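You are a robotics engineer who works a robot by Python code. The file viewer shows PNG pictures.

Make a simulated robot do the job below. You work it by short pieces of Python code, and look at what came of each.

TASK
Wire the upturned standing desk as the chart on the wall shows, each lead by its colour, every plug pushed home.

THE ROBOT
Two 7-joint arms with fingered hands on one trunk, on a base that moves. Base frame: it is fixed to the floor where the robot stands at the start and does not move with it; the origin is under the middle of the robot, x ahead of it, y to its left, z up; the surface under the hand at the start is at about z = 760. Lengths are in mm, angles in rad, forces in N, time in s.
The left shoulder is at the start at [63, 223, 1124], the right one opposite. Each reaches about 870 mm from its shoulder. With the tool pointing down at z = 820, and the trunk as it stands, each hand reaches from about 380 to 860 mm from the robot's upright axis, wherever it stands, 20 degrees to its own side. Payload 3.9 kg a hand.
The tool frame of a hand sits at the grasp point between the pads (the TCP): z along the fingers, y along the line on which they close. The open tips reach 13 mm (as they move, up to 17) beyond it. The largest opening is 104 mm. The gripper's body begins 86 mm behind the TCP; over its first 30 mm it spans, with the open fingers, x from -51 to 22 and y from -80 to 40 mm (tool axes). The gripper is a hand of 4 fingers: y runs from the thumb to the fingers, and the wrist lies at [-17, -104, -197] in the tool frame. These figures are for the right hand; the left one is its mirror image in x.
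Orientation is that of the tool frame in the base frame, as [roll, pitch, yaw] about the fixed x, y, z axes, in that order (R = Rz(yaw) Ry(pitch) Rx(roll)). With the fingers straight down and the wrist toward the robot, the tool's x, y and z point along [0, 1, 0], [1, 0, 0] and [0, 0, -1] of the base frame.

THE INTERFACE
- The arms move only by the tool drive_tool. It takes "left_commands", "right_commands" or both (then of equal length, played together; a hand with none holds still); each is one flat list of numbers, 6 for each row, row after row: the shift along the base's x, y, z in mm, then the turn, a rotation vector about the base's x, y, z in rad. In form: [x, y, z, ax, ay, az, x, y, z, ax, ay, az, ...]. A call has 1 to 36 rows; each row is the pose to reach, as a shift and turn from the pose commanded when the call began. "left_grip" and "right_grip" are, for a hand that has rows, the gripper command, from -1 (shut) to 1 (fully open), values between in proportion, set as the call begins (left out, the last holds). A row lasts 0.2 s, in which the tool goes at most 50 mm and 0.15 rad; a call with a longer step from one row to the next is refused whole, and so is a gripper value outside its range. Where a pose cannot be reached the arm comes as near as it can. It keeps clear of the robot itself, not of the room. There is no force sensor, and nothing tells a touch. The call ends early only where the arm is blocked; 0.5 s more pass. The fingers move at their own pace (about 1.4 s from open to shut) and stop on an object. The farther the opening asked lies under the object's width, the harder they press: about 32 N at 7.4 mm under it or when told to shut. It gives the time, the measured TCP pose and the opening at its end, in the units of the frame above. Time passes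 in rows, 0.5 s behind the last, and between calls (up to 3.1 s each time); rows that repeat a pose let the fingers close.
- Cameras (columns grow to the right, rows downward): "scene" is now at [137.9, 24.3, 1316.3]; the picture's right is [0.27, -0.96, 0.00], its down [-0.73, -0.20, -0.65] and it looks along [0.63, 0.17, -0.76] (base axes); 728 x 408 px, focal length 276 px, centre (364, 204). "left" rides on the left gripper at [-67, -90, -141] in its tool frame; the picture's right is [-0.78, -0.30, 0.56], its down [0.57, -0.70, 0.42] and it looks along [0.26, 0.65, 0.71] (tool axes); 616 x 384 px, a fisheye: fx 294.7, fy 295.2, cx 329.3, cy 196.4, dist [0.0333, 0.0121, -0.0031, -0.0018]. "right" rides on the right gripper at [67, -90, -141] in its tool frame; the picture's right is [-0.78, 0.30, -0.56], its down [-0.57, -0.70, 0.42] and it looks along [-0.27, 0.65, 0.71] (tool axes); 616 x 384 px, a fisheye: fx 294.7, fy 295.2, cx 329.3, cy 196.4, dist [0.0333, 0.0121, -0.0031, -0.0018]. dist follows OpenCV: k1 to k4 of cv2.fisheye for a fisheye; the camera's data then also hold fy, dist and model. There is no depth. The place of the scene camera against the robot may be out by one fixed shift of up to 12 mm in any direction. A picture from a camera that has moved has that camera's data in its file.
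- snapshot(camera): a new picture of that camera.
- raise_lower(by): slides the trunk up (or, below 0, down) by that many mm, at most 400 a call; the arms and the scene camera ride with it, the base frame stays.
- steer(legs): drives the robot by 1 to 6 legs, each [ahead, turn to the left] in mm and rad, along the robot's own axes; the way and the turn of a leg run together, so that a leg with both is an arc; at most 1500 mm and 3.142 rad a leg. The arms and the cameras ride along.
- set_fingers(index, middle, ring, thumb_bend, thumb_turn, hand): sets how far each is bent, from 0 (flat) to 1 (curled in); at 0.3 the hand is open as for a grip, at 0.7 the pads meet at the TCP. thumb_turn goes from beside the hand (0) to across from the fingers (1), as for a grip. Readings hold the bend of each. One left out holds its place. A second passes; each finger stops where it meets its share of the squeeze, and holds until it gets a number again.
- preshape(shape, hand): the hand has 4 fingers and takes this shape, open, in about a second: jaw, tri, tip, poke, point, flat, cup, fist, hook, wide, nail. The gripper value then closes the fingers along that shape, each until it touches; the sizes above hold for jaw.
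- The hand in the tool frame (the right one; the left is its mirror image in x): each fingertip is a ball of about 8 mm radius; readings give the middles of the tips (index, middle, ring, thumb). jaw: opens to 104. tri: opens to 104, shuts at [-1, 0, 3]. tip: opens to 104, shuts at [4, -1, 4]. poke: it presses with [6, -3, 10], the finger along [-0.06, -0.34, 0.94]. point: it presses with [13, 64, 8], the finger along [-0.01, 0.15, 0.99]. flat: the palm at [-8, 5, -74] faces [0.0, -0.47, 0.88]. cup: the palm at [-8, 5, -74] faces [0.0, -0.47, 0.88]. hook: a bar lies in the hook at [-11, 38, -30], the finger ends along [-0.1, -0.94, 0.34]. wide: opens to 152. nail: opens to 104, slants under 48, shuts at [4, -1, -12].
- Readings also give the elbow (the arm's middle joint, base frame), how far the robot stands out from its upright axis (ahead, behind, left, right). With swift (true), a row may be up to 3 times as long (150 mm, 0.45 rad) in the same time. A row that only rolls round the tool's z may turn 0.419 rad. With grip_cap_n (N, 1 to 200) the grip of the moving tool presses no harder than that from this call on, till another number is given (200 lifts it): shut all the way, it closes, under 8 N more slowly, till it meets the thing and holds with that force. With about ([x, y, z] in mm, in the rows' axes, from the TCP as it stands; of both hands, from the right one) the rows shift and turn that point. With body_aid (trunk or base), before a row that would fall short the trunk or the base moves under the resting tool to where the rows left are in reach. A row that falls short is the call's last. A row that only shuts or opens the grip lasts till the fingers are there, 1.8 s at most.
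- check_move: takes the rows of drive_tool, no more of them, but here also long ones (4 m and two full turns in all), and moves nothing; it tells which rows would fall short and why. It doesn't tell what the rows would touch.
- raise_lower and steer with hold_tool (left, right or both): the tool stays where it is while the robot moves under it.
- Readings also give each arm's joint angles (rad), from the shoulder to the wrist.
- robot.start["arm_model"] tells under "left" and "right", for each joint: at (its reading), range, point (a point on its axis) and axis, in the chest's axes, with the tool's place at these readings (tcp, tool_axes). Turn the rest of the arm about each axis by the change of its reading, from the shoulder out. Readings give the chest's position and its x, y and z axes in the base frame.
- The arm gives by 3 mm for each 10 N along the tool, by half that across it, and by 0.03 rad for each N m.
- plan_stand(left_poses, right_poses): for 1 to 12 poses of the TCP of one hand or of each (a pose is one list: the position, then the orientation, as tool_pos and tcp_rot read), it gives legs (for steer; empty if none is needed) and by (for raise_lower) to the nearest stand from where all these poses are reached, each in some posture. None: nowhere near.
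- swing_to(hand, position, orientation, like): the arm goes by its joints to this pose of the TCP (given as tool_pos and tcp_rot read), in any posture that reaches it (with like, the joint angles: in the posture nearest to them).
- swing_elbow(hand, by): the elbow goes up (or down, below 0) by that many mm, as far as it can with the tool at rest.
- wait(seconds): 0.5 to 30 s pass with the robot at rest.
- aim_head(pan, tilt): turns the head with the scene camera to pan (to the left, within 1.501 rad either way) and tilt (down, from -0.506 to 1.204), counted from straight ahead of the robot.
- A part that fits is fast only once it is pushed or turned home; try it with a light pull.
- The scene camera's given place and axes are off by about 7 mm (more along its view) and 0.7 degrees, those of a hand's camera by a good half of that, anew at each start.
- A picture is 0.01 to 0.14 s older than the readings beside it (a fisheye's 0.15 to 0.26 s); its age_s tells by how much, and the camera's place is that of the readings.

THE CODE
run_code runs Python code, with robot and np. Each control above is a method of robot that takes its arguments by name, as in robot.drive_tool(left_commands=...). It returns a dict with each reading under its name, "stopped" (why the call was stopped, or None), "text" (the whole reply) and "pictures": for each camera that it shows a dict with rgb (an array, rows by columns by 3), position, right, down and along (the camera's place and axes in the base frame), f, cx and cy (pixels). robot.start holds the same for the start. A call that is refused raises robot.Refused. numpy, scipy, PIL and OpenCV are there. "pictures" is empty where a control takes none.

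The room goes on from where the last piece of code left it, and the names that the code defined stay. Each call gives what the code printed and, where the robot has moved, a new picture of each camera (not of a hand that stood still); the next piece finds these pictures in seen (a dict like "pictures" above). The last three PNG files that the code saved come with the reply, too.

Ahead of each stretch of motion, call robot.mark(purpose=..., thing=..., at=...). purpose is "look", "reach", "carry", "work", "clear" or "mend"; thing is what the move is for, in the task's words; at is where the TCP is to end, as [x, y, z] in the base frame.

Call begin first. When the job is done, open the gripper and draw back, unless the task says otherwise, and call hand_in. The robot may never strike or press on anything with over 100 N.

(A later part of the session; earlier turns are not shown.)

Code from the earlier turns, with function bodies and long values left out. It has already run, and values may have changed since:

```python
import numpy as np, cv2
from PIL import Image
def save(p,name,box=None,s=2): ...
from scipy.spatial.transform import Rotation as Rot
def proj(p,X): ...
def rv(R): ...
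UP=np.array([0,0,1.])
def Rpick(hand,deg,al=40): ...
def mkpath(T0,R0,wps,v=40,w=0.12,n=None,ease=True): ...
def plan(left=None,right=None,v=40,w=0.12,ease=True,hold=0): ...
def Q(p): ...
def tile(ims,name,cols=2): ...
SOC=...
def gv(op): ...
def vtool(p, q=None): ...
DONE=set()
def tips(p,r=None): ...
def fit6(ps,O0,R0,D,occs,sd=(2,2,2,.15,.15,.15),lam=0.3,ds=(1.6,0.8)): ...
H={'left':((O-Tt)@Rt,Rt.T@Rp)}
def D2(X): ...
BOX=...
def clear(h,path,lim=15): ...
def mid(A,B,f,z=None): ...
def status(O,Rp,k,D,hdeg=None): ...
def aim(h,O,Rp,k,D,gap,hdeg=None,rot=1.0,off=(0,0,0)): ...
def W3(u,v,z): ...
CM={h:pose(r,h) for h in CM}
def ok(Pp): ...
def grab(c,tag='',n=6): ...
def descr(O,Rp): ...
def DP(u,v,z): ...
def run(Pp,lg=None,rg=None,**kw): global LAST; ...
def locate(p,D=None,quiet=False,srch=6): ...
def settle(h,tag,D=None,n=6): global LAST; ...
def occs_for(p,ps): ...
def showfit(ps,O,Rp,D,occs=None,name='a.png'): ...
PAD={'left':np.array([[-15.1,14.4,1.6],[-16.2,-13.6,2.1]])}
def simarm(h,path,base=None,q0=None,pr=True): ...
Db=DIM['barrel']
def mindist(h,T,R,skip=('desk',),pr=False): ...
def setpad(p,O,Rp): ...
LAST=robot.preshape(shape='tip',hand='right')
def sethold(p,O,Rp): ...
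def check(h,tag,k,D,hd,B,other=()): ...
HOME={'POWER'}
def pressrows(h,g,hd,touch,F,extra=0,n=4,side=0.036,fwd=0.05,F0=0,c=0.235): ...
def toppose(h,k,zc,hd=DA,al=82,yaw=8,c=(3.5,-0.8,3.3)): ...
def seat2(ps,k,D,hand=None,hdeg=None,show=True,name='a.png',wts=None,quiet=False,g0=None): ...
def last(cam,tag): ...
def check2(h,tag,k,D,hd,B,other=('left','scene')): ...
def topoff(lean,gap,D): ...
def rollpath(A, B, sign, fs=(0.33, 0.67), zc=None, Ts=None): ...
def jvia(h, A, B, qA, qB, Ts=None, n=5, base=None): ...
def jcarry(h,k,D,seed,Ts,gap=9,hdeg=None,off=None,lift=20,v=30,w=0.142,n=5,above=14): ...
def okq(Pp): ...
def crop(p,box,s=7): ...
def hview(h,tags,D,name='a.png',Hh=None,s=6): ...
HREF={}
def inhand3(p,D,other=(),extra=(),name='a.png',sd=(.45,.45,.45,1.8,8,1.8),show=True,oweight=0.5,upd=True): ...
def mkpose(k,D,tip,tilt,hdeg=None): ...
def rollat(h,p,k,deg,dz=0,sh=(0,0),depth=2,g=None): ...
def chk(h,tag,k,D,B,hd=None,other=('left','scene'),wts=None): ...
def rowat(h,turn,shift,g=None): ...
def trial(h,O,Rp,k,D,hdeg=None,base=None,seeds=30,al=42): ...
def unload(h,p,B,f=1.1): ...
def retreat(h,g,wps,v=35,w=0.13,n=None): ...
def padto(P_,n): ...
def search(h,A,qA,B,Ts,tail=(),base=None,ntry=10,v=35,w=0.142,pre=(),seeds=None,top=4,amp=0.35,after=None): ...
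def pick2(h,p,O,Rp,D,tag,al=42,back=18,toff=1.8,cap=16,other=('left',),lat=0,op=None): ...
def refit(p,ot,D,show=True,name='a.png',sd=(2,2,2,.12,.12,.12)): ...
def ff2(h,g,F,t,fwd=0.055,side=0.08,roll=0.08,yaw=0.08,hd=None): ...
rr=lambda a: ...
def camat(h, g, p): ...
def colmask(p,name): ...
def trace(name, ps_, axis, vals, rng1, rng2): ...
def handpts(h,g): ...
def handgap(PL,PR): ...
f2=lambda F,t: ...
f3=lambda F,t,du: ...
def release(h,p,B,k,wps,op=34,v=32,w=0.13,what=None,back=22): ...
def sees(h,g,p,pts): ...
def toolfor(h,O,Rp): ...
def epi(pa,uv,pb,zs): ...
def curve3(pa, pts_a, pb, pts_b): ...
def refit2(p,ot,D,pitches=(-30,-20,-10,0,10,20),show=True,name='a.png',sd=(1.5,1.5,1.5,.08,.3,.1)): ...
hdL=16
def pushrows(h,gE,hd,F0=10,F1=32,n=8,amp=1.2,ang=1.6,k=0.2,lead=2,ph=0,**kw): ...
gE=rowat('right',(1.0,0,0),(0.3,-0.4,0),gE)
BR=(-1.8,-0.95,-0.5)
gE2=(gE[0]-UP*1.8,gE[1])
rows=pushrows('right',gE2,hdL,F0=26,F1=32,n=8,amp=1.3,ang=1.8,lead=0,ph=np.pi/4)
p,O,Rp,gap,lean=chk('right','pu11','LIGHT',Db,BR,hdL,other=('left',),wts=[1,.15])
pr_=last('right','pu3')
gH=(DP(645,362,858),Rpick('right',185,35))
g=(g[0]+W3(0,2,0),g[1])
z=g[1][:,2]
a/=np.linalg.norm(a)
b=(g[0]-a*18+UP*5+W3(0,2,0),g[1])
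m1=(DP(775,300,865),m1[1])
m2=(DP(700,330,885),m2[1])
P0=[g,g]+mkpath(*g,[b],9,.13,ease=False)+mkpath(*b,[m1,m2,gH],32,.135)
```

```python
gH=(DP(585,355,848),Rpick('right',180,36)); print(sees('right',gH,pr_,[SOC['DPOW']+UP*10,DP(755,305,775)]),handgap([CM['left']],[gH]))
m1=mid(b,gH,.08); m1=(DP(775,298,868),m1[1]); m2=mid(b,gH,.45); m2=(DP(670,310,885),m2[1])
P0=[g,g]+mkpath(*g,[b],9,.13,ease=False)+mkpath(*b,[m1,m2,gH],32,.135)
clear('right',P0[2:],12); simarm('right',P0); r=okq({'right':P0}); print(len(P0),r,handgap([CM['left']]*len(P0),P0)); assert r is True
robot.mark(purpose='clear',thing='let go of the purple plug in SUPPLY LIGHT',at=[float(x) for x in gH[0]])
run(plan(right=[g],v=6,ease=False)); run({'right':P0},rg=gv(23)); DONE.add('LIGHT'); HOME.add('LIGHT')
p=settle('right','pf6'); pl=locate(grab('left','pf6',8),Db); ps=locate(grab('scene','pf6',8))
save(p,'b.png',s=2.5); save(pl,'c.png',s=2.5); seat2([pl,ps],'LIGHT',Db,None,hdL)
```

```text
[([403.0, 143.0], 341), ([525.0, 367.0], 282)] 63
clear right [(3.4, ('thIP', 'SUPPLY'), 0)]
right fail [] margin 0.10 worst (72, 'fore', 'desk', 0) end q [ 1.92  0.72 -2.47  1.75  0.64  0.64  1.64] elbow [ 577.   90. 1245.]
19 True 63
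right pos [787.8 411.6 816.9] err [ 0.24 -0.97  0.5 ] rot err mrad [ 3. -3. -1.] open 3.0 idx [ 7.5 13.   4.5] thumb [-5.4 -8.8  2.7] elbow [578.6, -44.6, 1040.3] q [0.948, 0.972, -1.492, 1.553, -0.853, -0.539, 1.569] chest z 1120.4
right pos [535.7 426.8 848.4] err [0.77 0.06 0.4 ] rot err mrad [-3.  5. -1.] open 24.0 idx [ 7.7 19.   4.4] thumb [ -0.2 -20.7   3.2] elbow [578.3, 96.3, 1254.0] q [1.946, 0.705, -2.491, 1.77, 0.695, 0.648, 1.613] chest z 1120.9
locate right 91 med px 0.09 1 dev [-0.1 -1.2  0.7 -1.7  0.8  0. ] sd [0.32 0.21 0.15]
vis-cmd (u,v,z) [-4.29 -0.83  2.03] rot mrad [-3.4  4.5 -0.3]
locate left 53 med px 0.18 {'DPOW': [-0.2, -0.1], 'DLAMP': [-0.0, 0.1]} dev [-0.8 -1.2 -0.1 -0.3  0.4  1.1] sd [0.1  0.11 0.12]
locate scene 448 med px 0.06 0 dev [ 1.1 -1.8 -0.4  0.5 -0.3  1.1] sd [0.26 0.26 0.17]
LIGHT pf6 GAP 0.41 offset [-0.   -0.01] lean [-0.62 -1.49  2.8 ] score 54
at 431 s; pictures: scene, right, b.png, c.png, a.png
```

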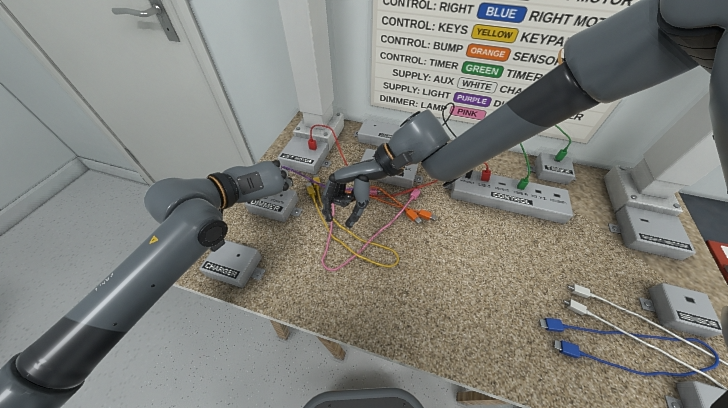

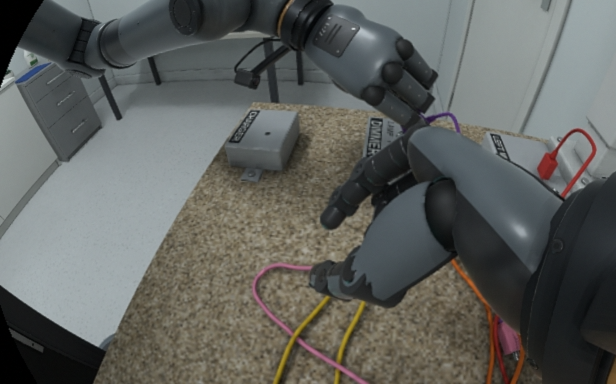

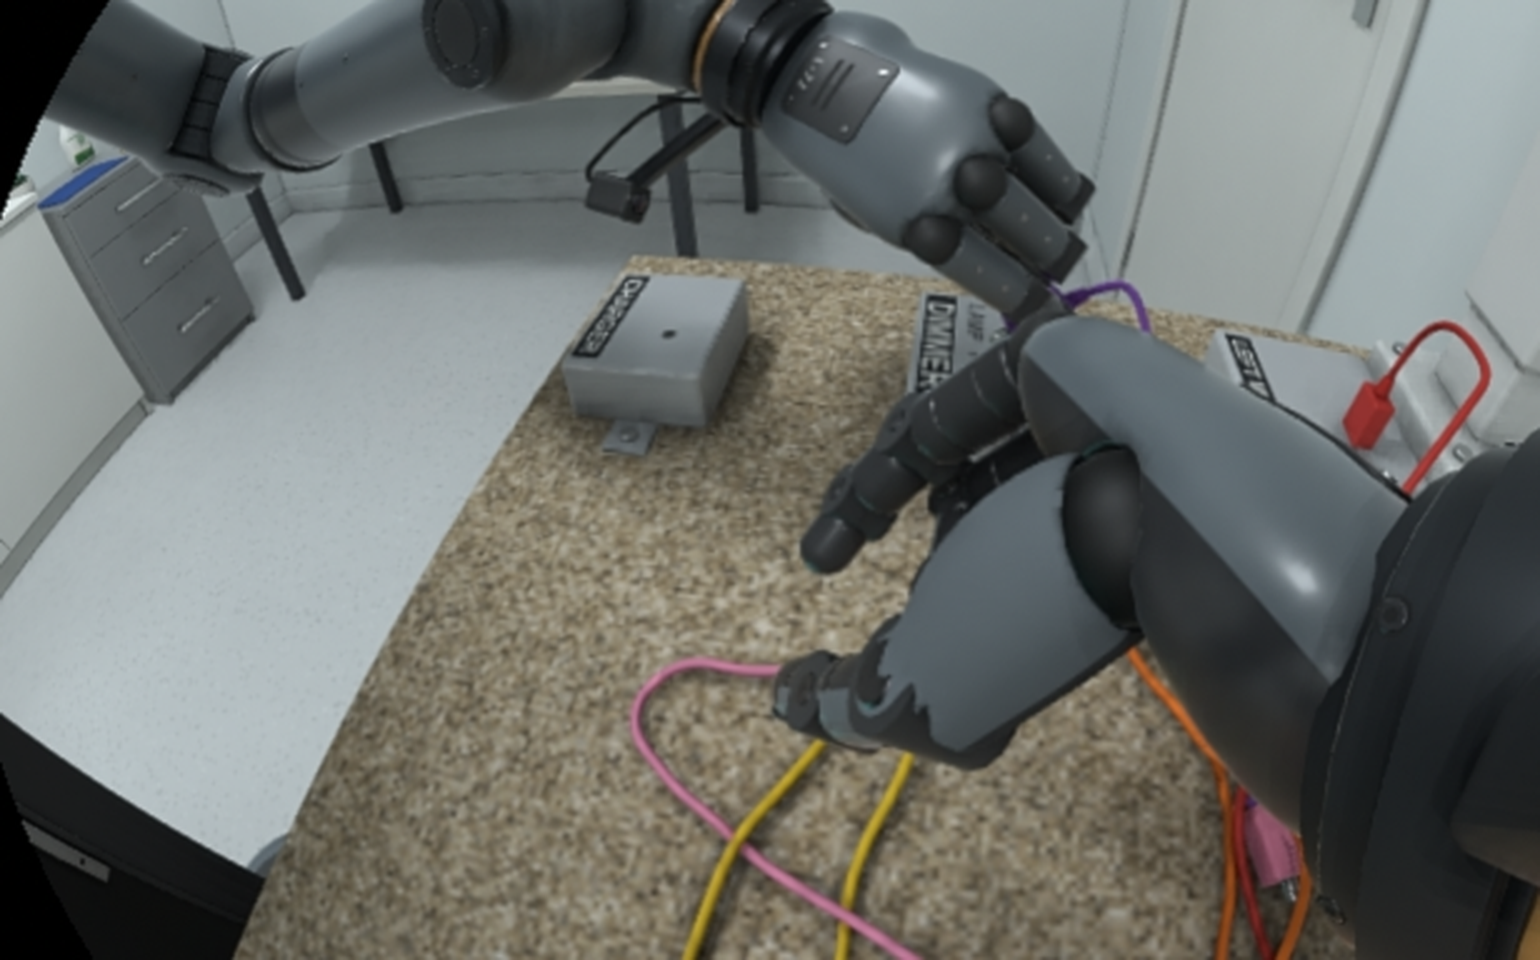

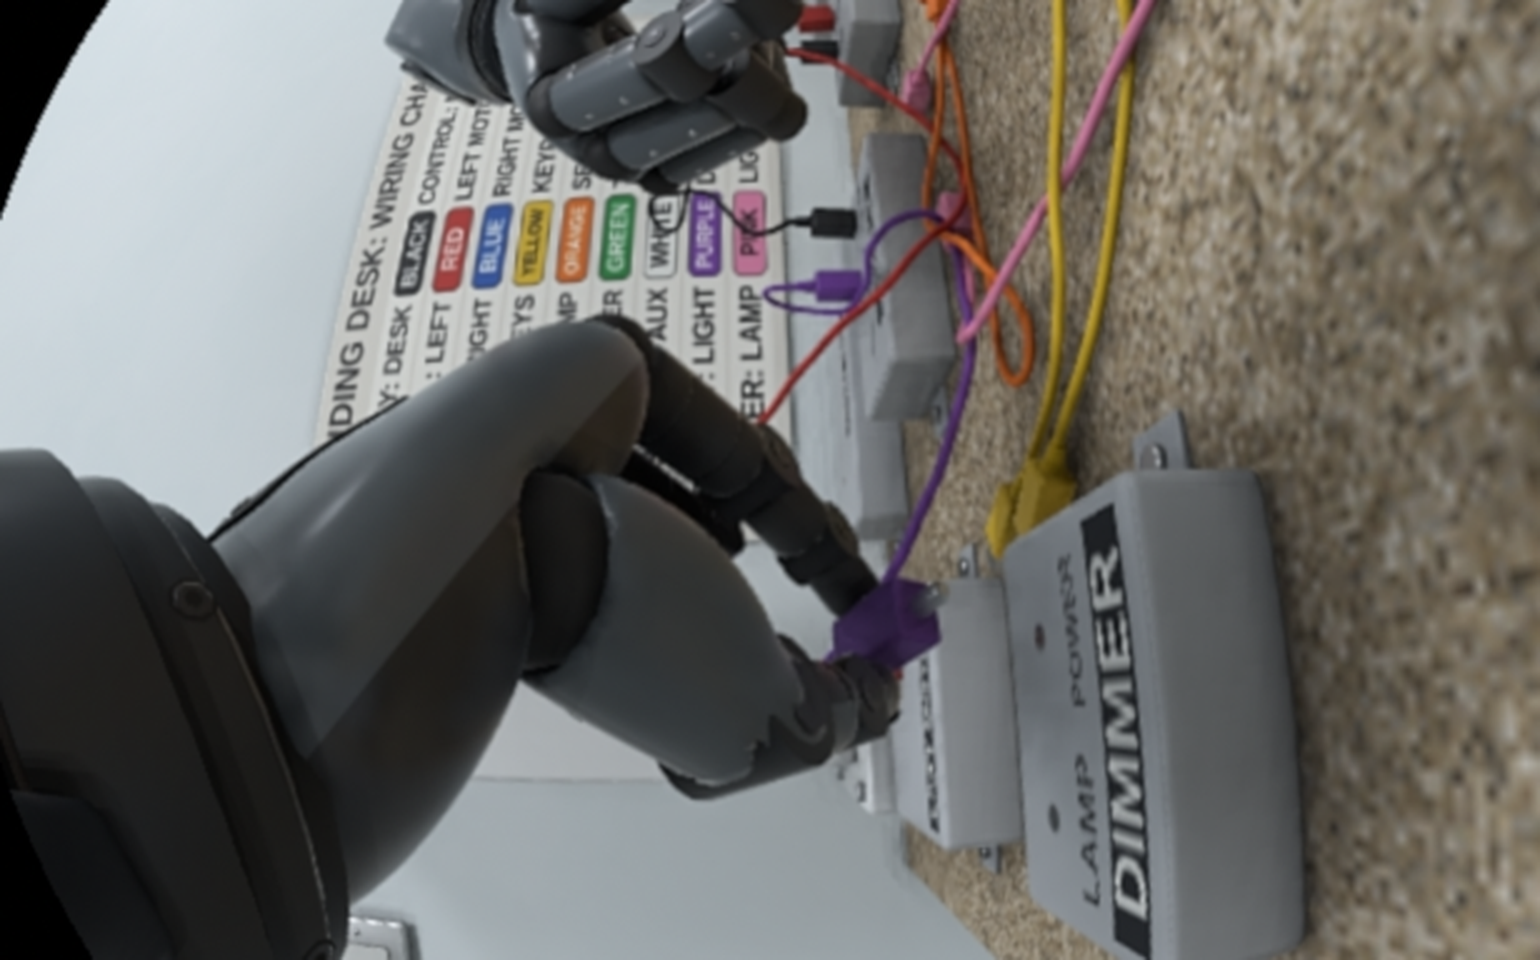

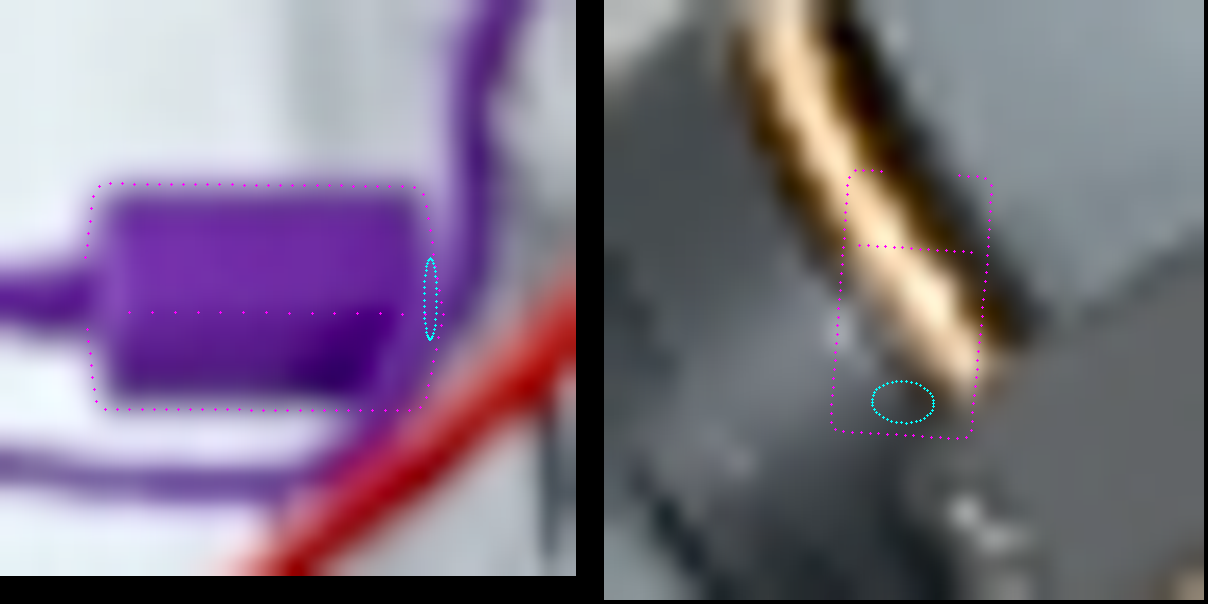

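```python
print(LAST['left_bend'],LAST['left_opening'],LAST['left_fingertips'])
def refit3(p,ot,D,pitches,yaws=(0,),sd=(1.2,1.2,1.2,.08,.25,.1),upd=True,name='a.png'):
    h=p['cam']; T,R=vtool(p); ps_=[p]+list(ot); oc=occs_for(p,ps_); O0=T+R@HREF[h][0]; R0=R@HREF[h][1]; pv=PAD[h].mean(0); res=[]
    for a in pitches:
        for y in yaws:
            R1=R0@Rot.from_rotvec(np.radians([0,0,y])).as_matrix()@Rot.from_rotvec(np.radians([0,a,0])).as_matrix(); O_,Rp_,sc=fit6(ps_,O0+R0@pv-R1@pv,R1,D,oc,sd,ds=(2.2,1.3,.8)); res.append((sc,O_,Rp_))
    res.sort(key=lambda r:-r[0])
    for r in res[:4]: print(round(r[0],1),np.degrees(rv(R0.T@r[2])).round(0),[((t-r[1])@r[2]).round(1) for t in tips(p,p['r'])[::3]])
    sc,O_,Rp_=res[0]; showfit(ps_,O_,Rp_,D,oc,name); descr(O_,Rp_)
    if upd: sethold(p,O_,Rp_)
    return O_,Rp_
OL,RL=refit3(pl,[],Db,(-55,-45,-35,-25),(-6,0,6))
im=crop(pl,(370,170,540,384),5).copy(); q=Q(pl); u0,u1,v0,v1,_,z1=BOX['DIMMER']
for t in np.linspace(0,1,40):
    for X in (DP(u1,v0+t*(v1-v0),z1),DP(u0,v0+t*(v1-v0),z1),DP(u0+t*(u1-u0),v0,z1)):
        u=(proj(q,X)+.5-[370,170])*5; cv2.circle(im,(int(u[0]),int(u[1])),1,(255,0,255),-1)
Image.fromarray(im).save('b.png')
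x=last('right','pu1'); im=crop(x,(350,55,470,155),9).copy(); q=Q(x)
for t in np.linspace(0,1,40):
    for X in (DP(u1,v0+t*(v1-v0),z1),DP(u0,v0+t*(v1-v0),z1),DP(u0+t*(u1-u0),v0,z1),DP(u1,v0,762+t*36)):
        u=(proj(q,X)+.5-[350,55])*9; cv2.circle(im,(int(u[0]),int(u[1])),2,(255,0,255),-1)
Image.fromarray(im).save('c.png')
```

```text
[0.68, 1.0, 1.0, 0.64, 1.0] 11.8 [[-8.0, 10.0, 4.2], [11.1, -2.0, -56.9], [30.2, -5.4, -64.8], [-1.3, -16.2, 3.0]]
47.6 [ -0. -47.   1.] [array([-18. ,  12.1,   4.2]), array([-17.4, -15. ,   4.4])]
47.0 [  1. -47.   1.] [array([-17.4,  12. ,   4.4]), array([-17.1, -15.1,   5.1])]
46.9 [  0. -48.   0.] [array([-19.3,  12.8,   3.3]), array([-18.5, -14.3,   3.4])]
46.7 [ -1. -48.  -1.] [array([-19.9,  12.8,   3.3]), array([-18.7, -14.3,   2.8])]
O [561.17 597.41 829.73] desk [632.81 520.93 829.73] dir -153.4 pitch(nose down) 26.5 roll -0.9
at 431 s; pictures: a.png, b.png, c.png
```

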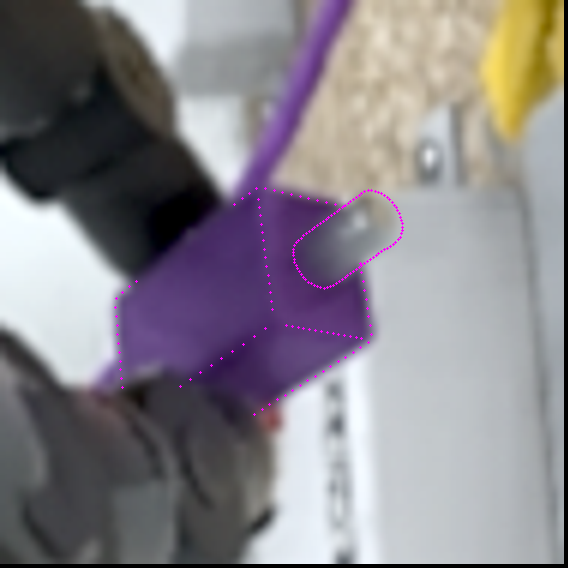

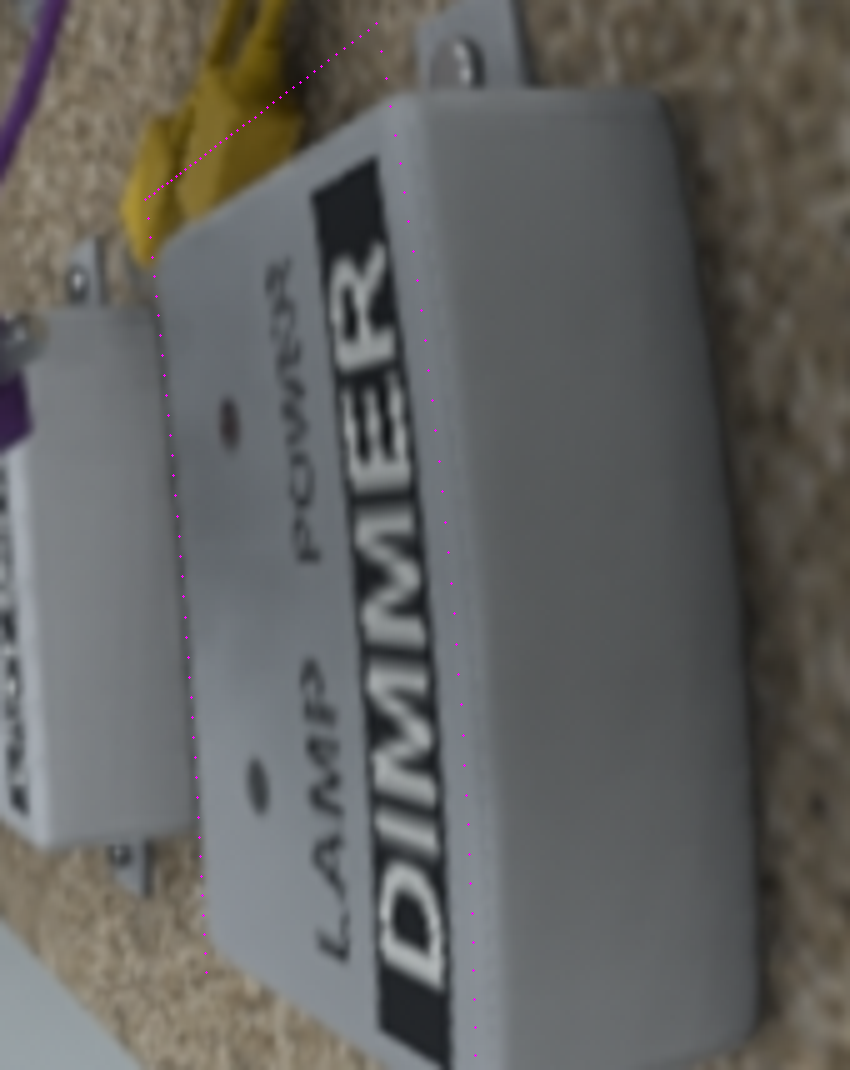

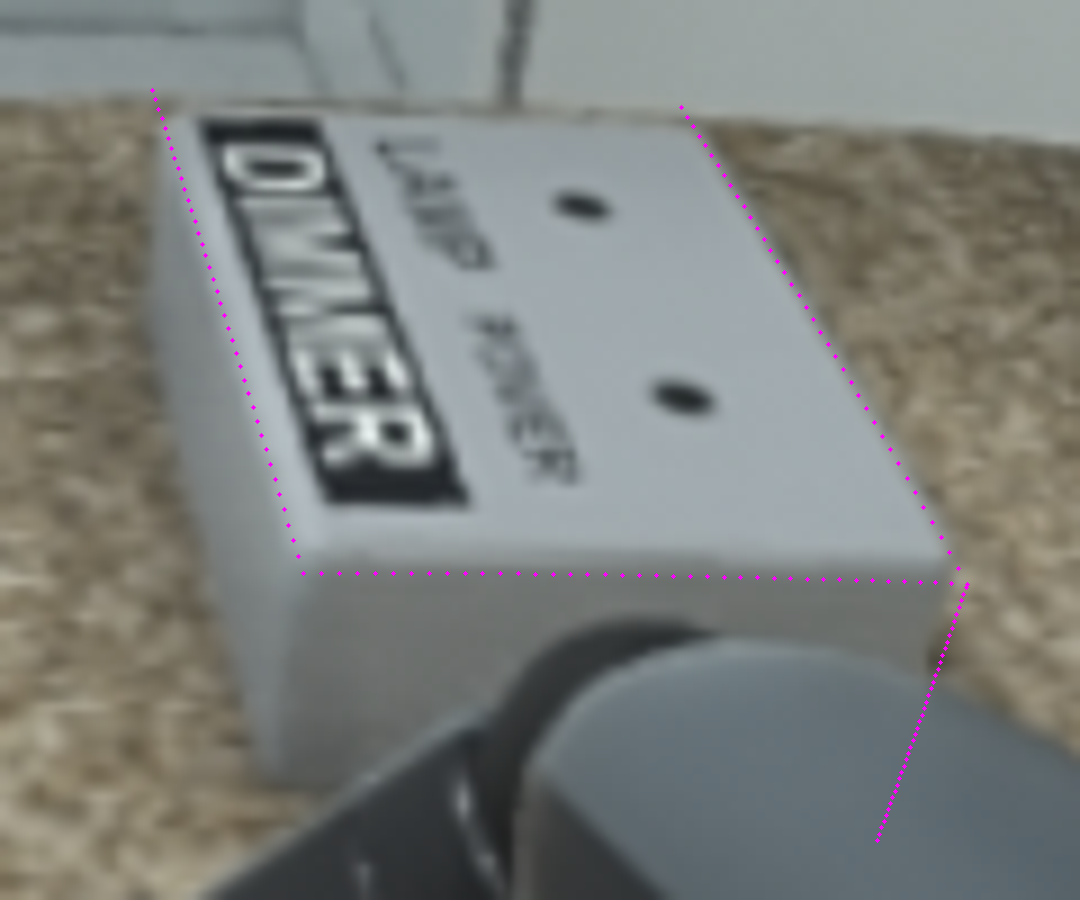

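```python
BOX['DIMMER']=(586,661,502,601,762,798.4)
for T,d,al in ((DP(570,350,850),160,36),(DP(575,360,835),160,36),(DP(580,365,825),160,36),(DP(580,365,825),165,42)):
    g_=(T,Rpick('right',d,al)); print(sees('right',g_,pr_,[SOC['DPOW']+UP*5,DP(664,531,800)]),handgap([CM['left']],[g_]))
T,R=vtool(pl); tp=tips(pl,pl['r']); Pv=(tp[0]+tp[3])/2; tipL=OL+RL[:,0]*Db['l']; d=Pv-tipL; hv=-RL[:,0]*[1,1,0]; hv/=np.linalg.norm(hv)
print('pivot - tip',d@hv,d[2],d@np.cross(UP,hv),'hv',D2(hv),'pinch axis',D2(RL[:,1]))
r0=np.hypot(d@hv,d[2]); ph0=np.arctan2(d@hv,d[2]); lat=d-hv*(d@hv)-UP*d[2]; Tc,Rc=CM['left']
def atpiv(tip,ph): return Tc+(tip+r0*(np.sin(ph)*hv+np.cos(ph)*UP)+lat-Pv),Rc
W0=DP(663.2,533,790.5)
s0=atpiv(W0+hv*5+UP*14,ph0); s1=atpiv(W0+hv*4,ph0)
arc=[atpiv(W0+UP*2.8*min(1,f*1.5),ph0+f*(np.radians(-12)-ph0)) for f in np.linspace(0,1,7)]
PL=mkpath(Tc,Rc,[(s0[0]+hv*2+UP*10,Rc),s0,s1],15,.1,ease=False)+arc
clear('left',PL,12); simarm('left',PL); print(len(PL),okq({'left':PL}),[D2(x[0]).round(0).tolist() for x in PL])
```

```text
[([360.0, 134.0], 357), ([380.0, 134.0], 368)] 75
[([359.0, 129.0], 340), ([380.0, 129.0], 350)] 68
[([357.0, 125.0], 329), ([378.0, 124.0], 339)] 66
[([372.0, 127.0], 328), ([395.0, 127.0], 337)] 66
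pivot - tip 22.604063038683872 16.115458170147804 1.3772037634562841 hv [0.94 0.33 0.  ] pinch axis [ 0.34 -0.94 -0.01]
clear left [(2.1, ('thIP', 'DIMMER'), 5), (7.6, ('cam', 'CHG'), 5)]
left fail [] margin 0.42 worst (56, 'fore', 'CHG', 4) end q [ 0.08  0.78 -0.4   2.07  0.85 -0.53 -1.06] elbow [ 45. 613. 911.]
12 True [[662.0, 531.0, 842.0], [675.0, 536.0, 839.0], [689.0, 542.0, 836.0], [692.0, 543.0, 825.0], [691.0, 542.0, 811.0], [687.0, 541.0, 811.0], [683.0, 540.0, 815.0], [679.0, 538.0, 819.0], [675.0, 537.0, 822.0], [670.0, 535.0, 825.0], [665.0, 533.0, 825.0], [660.0, 532.0, 824.0]]
at 431 s; pictures: scene
```

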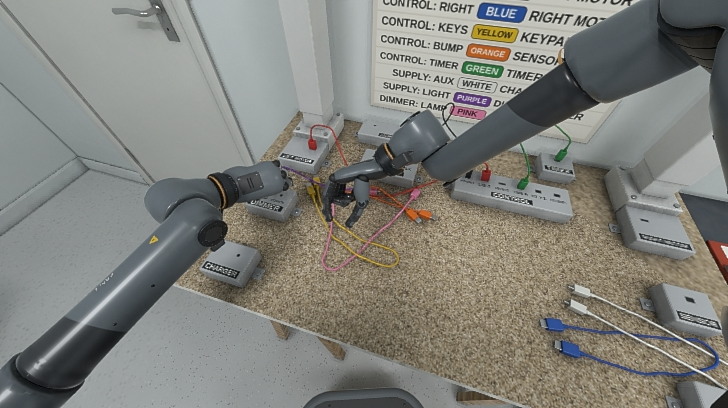

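```python
dR=Rot.from_rotvec(np.radians(8)*np.cross(UP,hv)).as_matrix(); Pc=Tc+(Pv-T)
def atpiv(tip,ph): Pn=Pc+(tip+r0*(np.sin(ph)*hv+np.cos(ph)*UP)+lat-Pv); return Pn+dR@(Tc-Pc),dR@Rc
s0=atpiv(W0+hv*5+UP*14,ph0); s1=atpiv(W0+hv*4,ph0)
arc=[atpiv(W0+UP*2.8*min(1,f*1.5),ph0+f*(np.radians(-11)-ph0)) for f in np.linspace(0,1,7)]
PL=mkpath(Tc,Rc,[(s0[0]+hv*2+UP*10,s0[1]),s0,s1],15,.1,ease=False)+[s1]+arc
print(s0[1][:,2],Rc[:,2]); clear('left',PL,16); simarm('left',PL)
gH=(DP(572,366,826),Rpick('right',158,36)); PR=mkpath(*CM['right'],[gH],20,.1,n=5); PR+=[PR[-1]]*(len(PL)-5); simarm('right',PR); print(handgap(PL,PR))
Pp={'left':PL,'right':PR}; assert ok(Pp)
robot.mark(purpose='mend',thing='stand the purple plug upright in the fingers against the DIMMER',at=[float(x) for x in PL[-1][0]])
run(Pp)
pl=settle('left','pf7',Db); p=locate(grab('right','pf7',8))
OL,RL=refit3(pl,[p],Db,(-10,5,20,30),(0,)); save(p,'b.png',(310,70,420,160),11)
```

```text
[ 0.63  0.3  -0.72] [ 0.71  0.34 -0.62]
clear left [(5.1, ('thIP', 'DIMMER'), 6)]
left fail [] margin 0.42 worst (74, 'fore', 'CHG', 6) end q [ 0.16  0.81 -0.4   2.05  0.93 -0.67 -0.97] elbow [ 62. 627. 921.]
right fail [] margin 0.11 worst (148, 'fore', 'desk', 4) end q [ 1.56  1.   -2.02  2.06  0.9  -0.01  1.38] elbow [ 599.    1. 1175.]
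69
left pos [588.5 610.9 825.1] err [ 0.54 -1.23  0.73] rot err mrad [ 2.  2. -3.] open 11.2 idx [-6.8  8.2  2.7] thumb [ -1.4 -12.9   1.4] elbow [63.8, 630.5, 923.7] q [0.161, 0.826, -0.41, 2.054, 0.93, -0.665, -0.962] chest z 1121.5
right pos [521.4 436.3 825.9] err [ 0.77  0.31 -0.1 ] rot err mrad [-3. -0.  2.] open 24.0 idx [ 7.7 19.   4.4] thumb [ -0.2 -20.7   3.2] elbow [600.1, 2.4, 1174.6] q [1.569, 0.995, -2.047, 2.046, 0.787, 0.012, 1.492] chest z 1121.5
locate left 69 med px 0.14 {'DPOW': [-0.1, 0.2], 'DLAMP': [0.0, 0.0]} dev [ 1.1 -1.1  0.2  1.9 -0.4  0.3] sd [0.08 0.1  0.1 ]
vis-cmd (u,v,z) [-1.47 -1.33  2.68] rot mrad [ 1.3  2.9 -1.8]
locate right 91 med px 0.12 3 dev [-1.9 -1.8  0.3 -2.   0.3 -0.4] sd [0.15 0.15 0.13]
46.3 [ 4. 39. -2.] [array([-17.8,  11.4,   1.4]), array([-18.1, -10.3,   4. ])]
38.8 [ 4. 38. -1.] [array([-17.5,  11.4,   1.6]), array([-17.9, -10.2,   4. ])]
30.7 [1. 1. 1.] [array([-18.7,  10.4,   3.1]), array([-18.9, -11.4,   4.3])]
29.4 [ 2. -4. -3.] [array([-19.9,   8.9,   1.4]), array([-18.3, -12.9,   2.8])]
O [590.63 614.88 805.76] desk [664.25 534.5  805.76] dir 32.9 pitch(nose down) 75.0 roll -168.6
at 435 s; pictures: scene, right, left, a.png, b.png
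```

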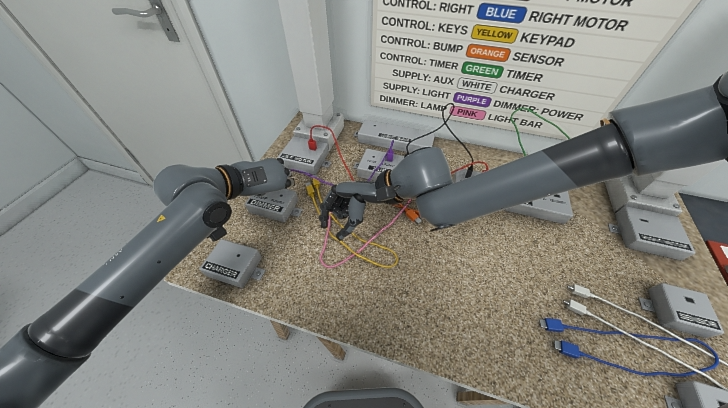

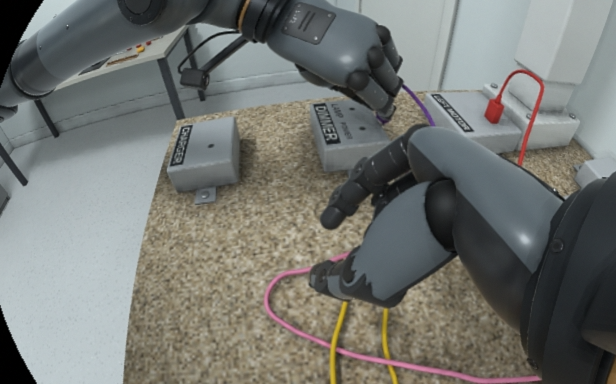

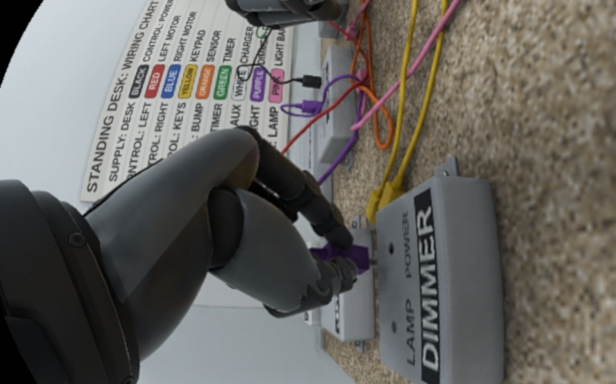

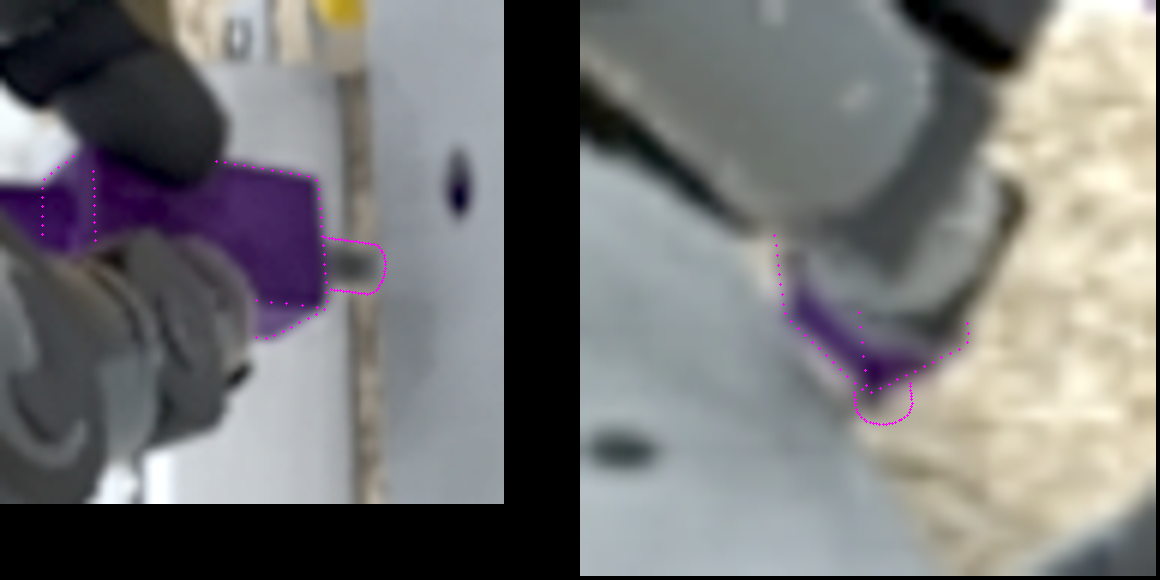

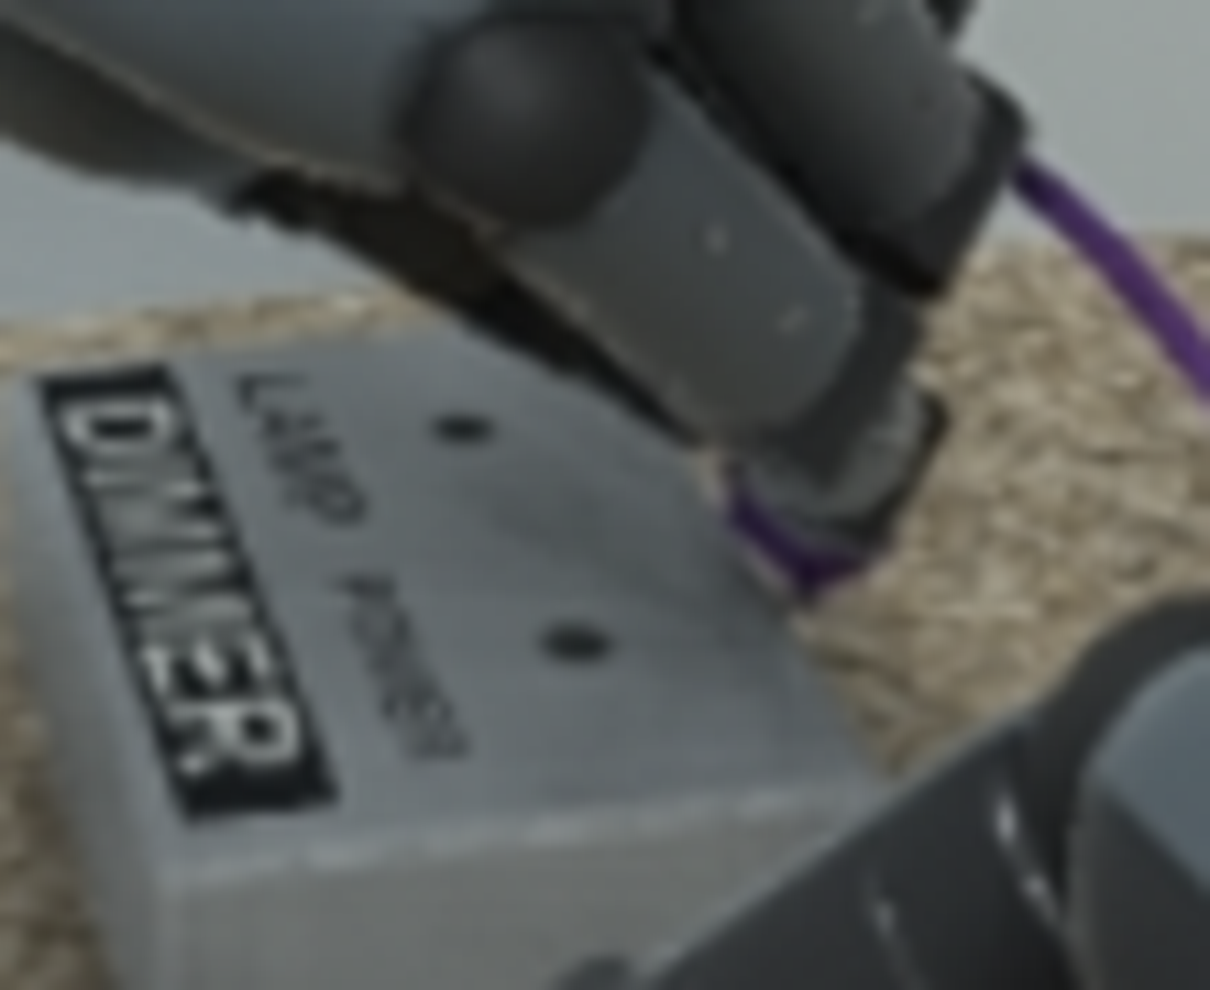

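```python
print(LAST['left_bend'],LAST['left_opening'],LAST['left_fingertips'])
ims=[]
for x,box,s in ((pl,(300,215,390,300),9),(p,(360,90,410,140),15)):
    a=crop(x,box,s).astype(float); a=(np.clip(a/np.percentile(a,99),0,1)**0.6*255).astype(np.uint8).copy(); q=Q(x)
    for t in tips(pl,pl['r'])[::3]:
        u=(proj(q,t)+.5-box[:2])*s; cv2.circle(a,(int(u[0]),int(u[1])),int(6.3/np.linalg.norm(t-q['position'])*q['f']*s),(0,255,0),1)
    ims.append(a)
tile(ims,'a.png')
x=last('left','pf2'); y=last('left','pf6'); tile([(np.clip(crop(z_,(300,215,390,300),7)/200.,0,1)**0.6*255).astype(np.uint8) for z_ in (x,y)],'b.png')
print([D2(t) for t in tips(pl,pl['r'])[::3]])
```

```text
[0.7, 1.0, 1.0, 0.65, 1.0] 11.2 [[-6.8, 8.2, 2.7], [11.1, -2.0, -56.9], [30.2, -5.4, -64.8], [-1.4, -12.9, 1.4]]
[array([661.63, 521.16, 822.06]), array([653.64, 541.46, 822.75])]
at 435 s; pictures: a.png, b.png
```

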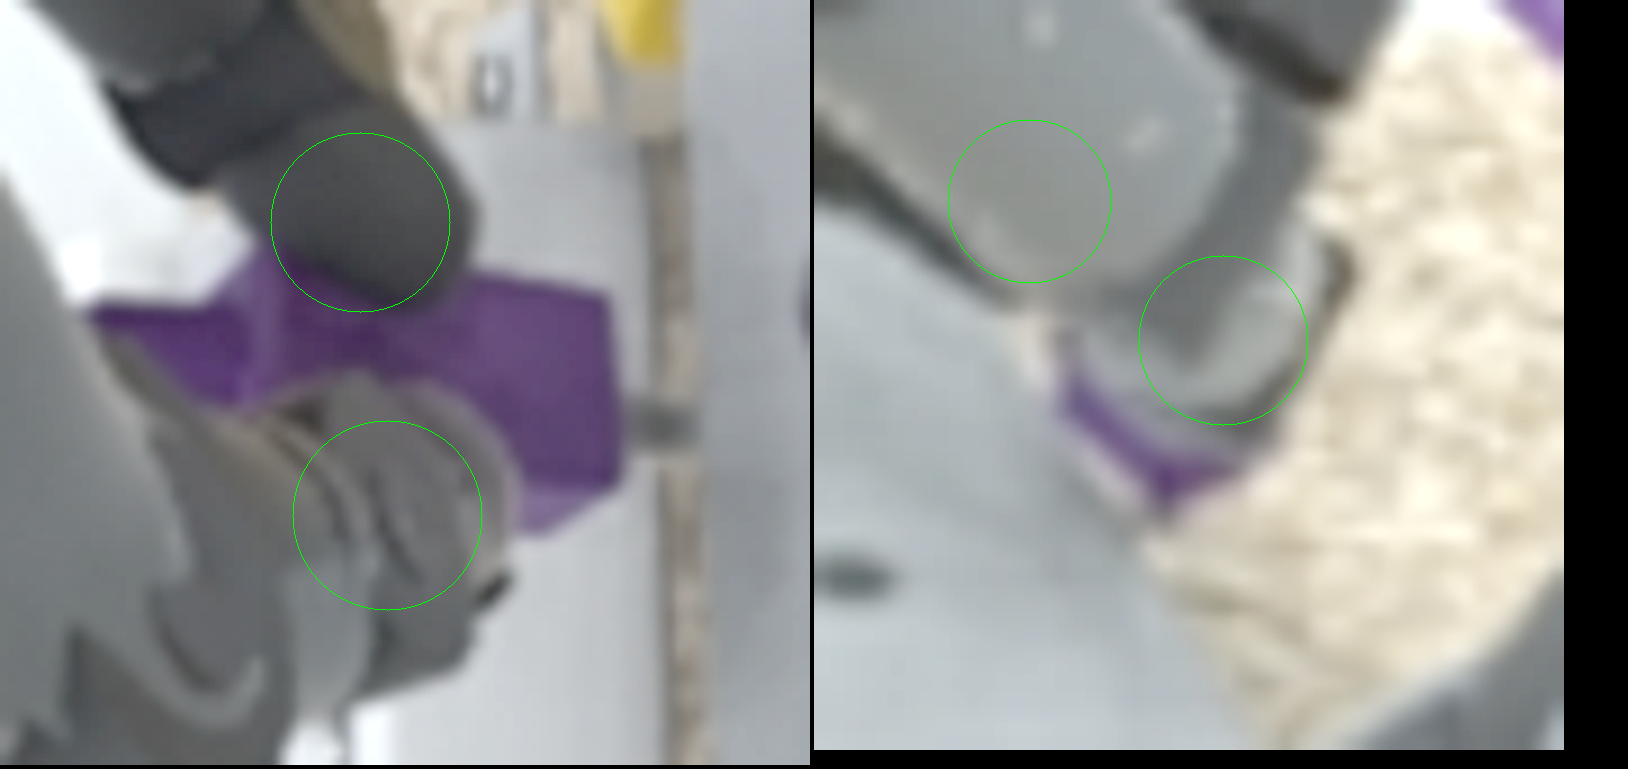

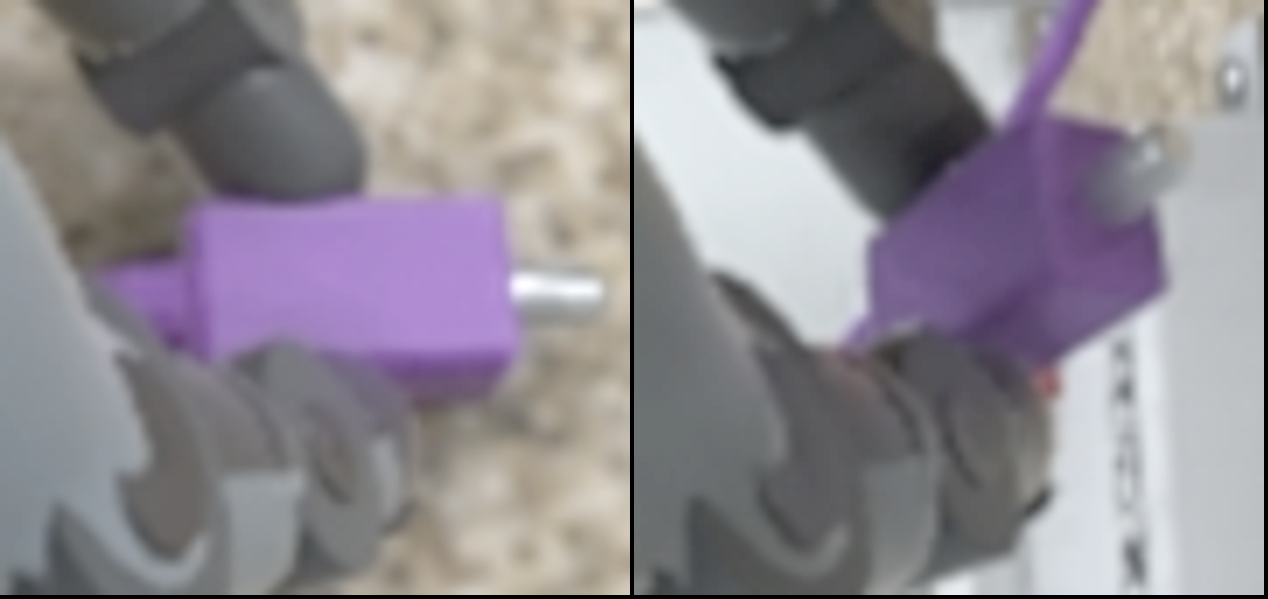

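```python
hdD=22; status(OL,RL,'DPOW',Db,hdD); setpad(pl,OL,RL); HREF['left']=H['left']
g=aim('left',OL,RL,'DPOW',Db,2.5,hdD,rot=0.6); gin=aim('left',OL,RL,'DPOW',Db,-9.7,hdD,rot=0.6); print(mindist('left',*g),mindist('left',*gin))
A=CM['left']; m=mid(A,g,.25); m=(m[0]+UP*4.5,m[1]); m2=mid(A,g,.75); m2=(m2[0]+UP*3,m2[1])
Pp=plan(left=[m,m2,g],v=9,w=0.06); clear('left',Pp['left']); assert ok(Pp)
robot.mark(purpose='carry',thing='purple plug to DIMMER POWER',at=[float(x) for x in g[0]])
run(Pp)
pl=settle('left','pf8',Db); p=locate(grab('right','pf8',8))
OL,RL=refit3(pl,[p],Db,(-30,-15,0,10),(0,)); status(OL,RL,'DPOW',Db,hdD); save(p,'b.png',(330,80,400,140),15); print(LAST['left_bend'])
```

```text
tip - socket (u,v,z) [28.7   6.2  -1.99] tilt about (u,v,z) deg [  6.52 -13.48  -0.43]
PAD [[-17.85  11.4    1.42]
 [-18.1  -10.26   4.05]]
(27.1, 'thIP', 'DIMMER') (14.9, 'thIP', 'DIMMER')
clear left []
left pos [563.9 605.8 830.1] err [-0.13  1.06  0.6 ] rot err mrad [ 0.  3. -1.] open 10.9 idx [-6.8  8.2  2.7] thumb [ -0.4 -11.3   2.1] elbow [55.2, 639.5, 936.6] q [0.169, 0.885, -0.374, 2.11, 1.033, -0.798, -0.86] chest z 1121.5
locate left 69 med px 0.12 {'DLAMP': [-0.1, 0.1]} dev [ 0.5 -0.8  1.   1.1  0.   0.6] sd [0.09 0.12 0.12]
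vis-cmd (u,v,z) [-1.49 -1.54  2.73] rot mrad [-0.7  3.8  0.4]
locate right 91 med px 0.12 2 dev [-1.8 -1.8  0.2 -1.9  0.4 -0.5] sd [0.15 0.16 0.13]
45.5 [  0. -14.  -3.] [array([-18.7,  11.6,   1.8]), array([-17.9,  -8.8,   2.8])]
43.8 [2. 4. 2.] [array([-18.2,  12.2,  -1.8]), array([-19.5,  -8.2,  -0.3])]
40.0 [  3. -21.  -3.] [array([-19. ,  11.6,   2.1]), array([-17.7,  -8.8,   4.1])]
39.0 [5. 4. 3.] [array([-15. ,  13.8,   3.1]), array([-16.5,  -6.5,   5.7])]
O [559.71 604.91 809.67] desk [632.31 528.55 809.67] dir 177.6 pitch(nose down) 81.2 roll -24.3
tip - socket (u,v,z) [-6.97 -0.58  1.71] tilt about (u,v,z) deg [ 1.48  8.68 -0.12]
[0.7, 1.0, 1.0, 0.65, 1.0]
at 442 s; pictures: scene, left, a.png, b.png
```

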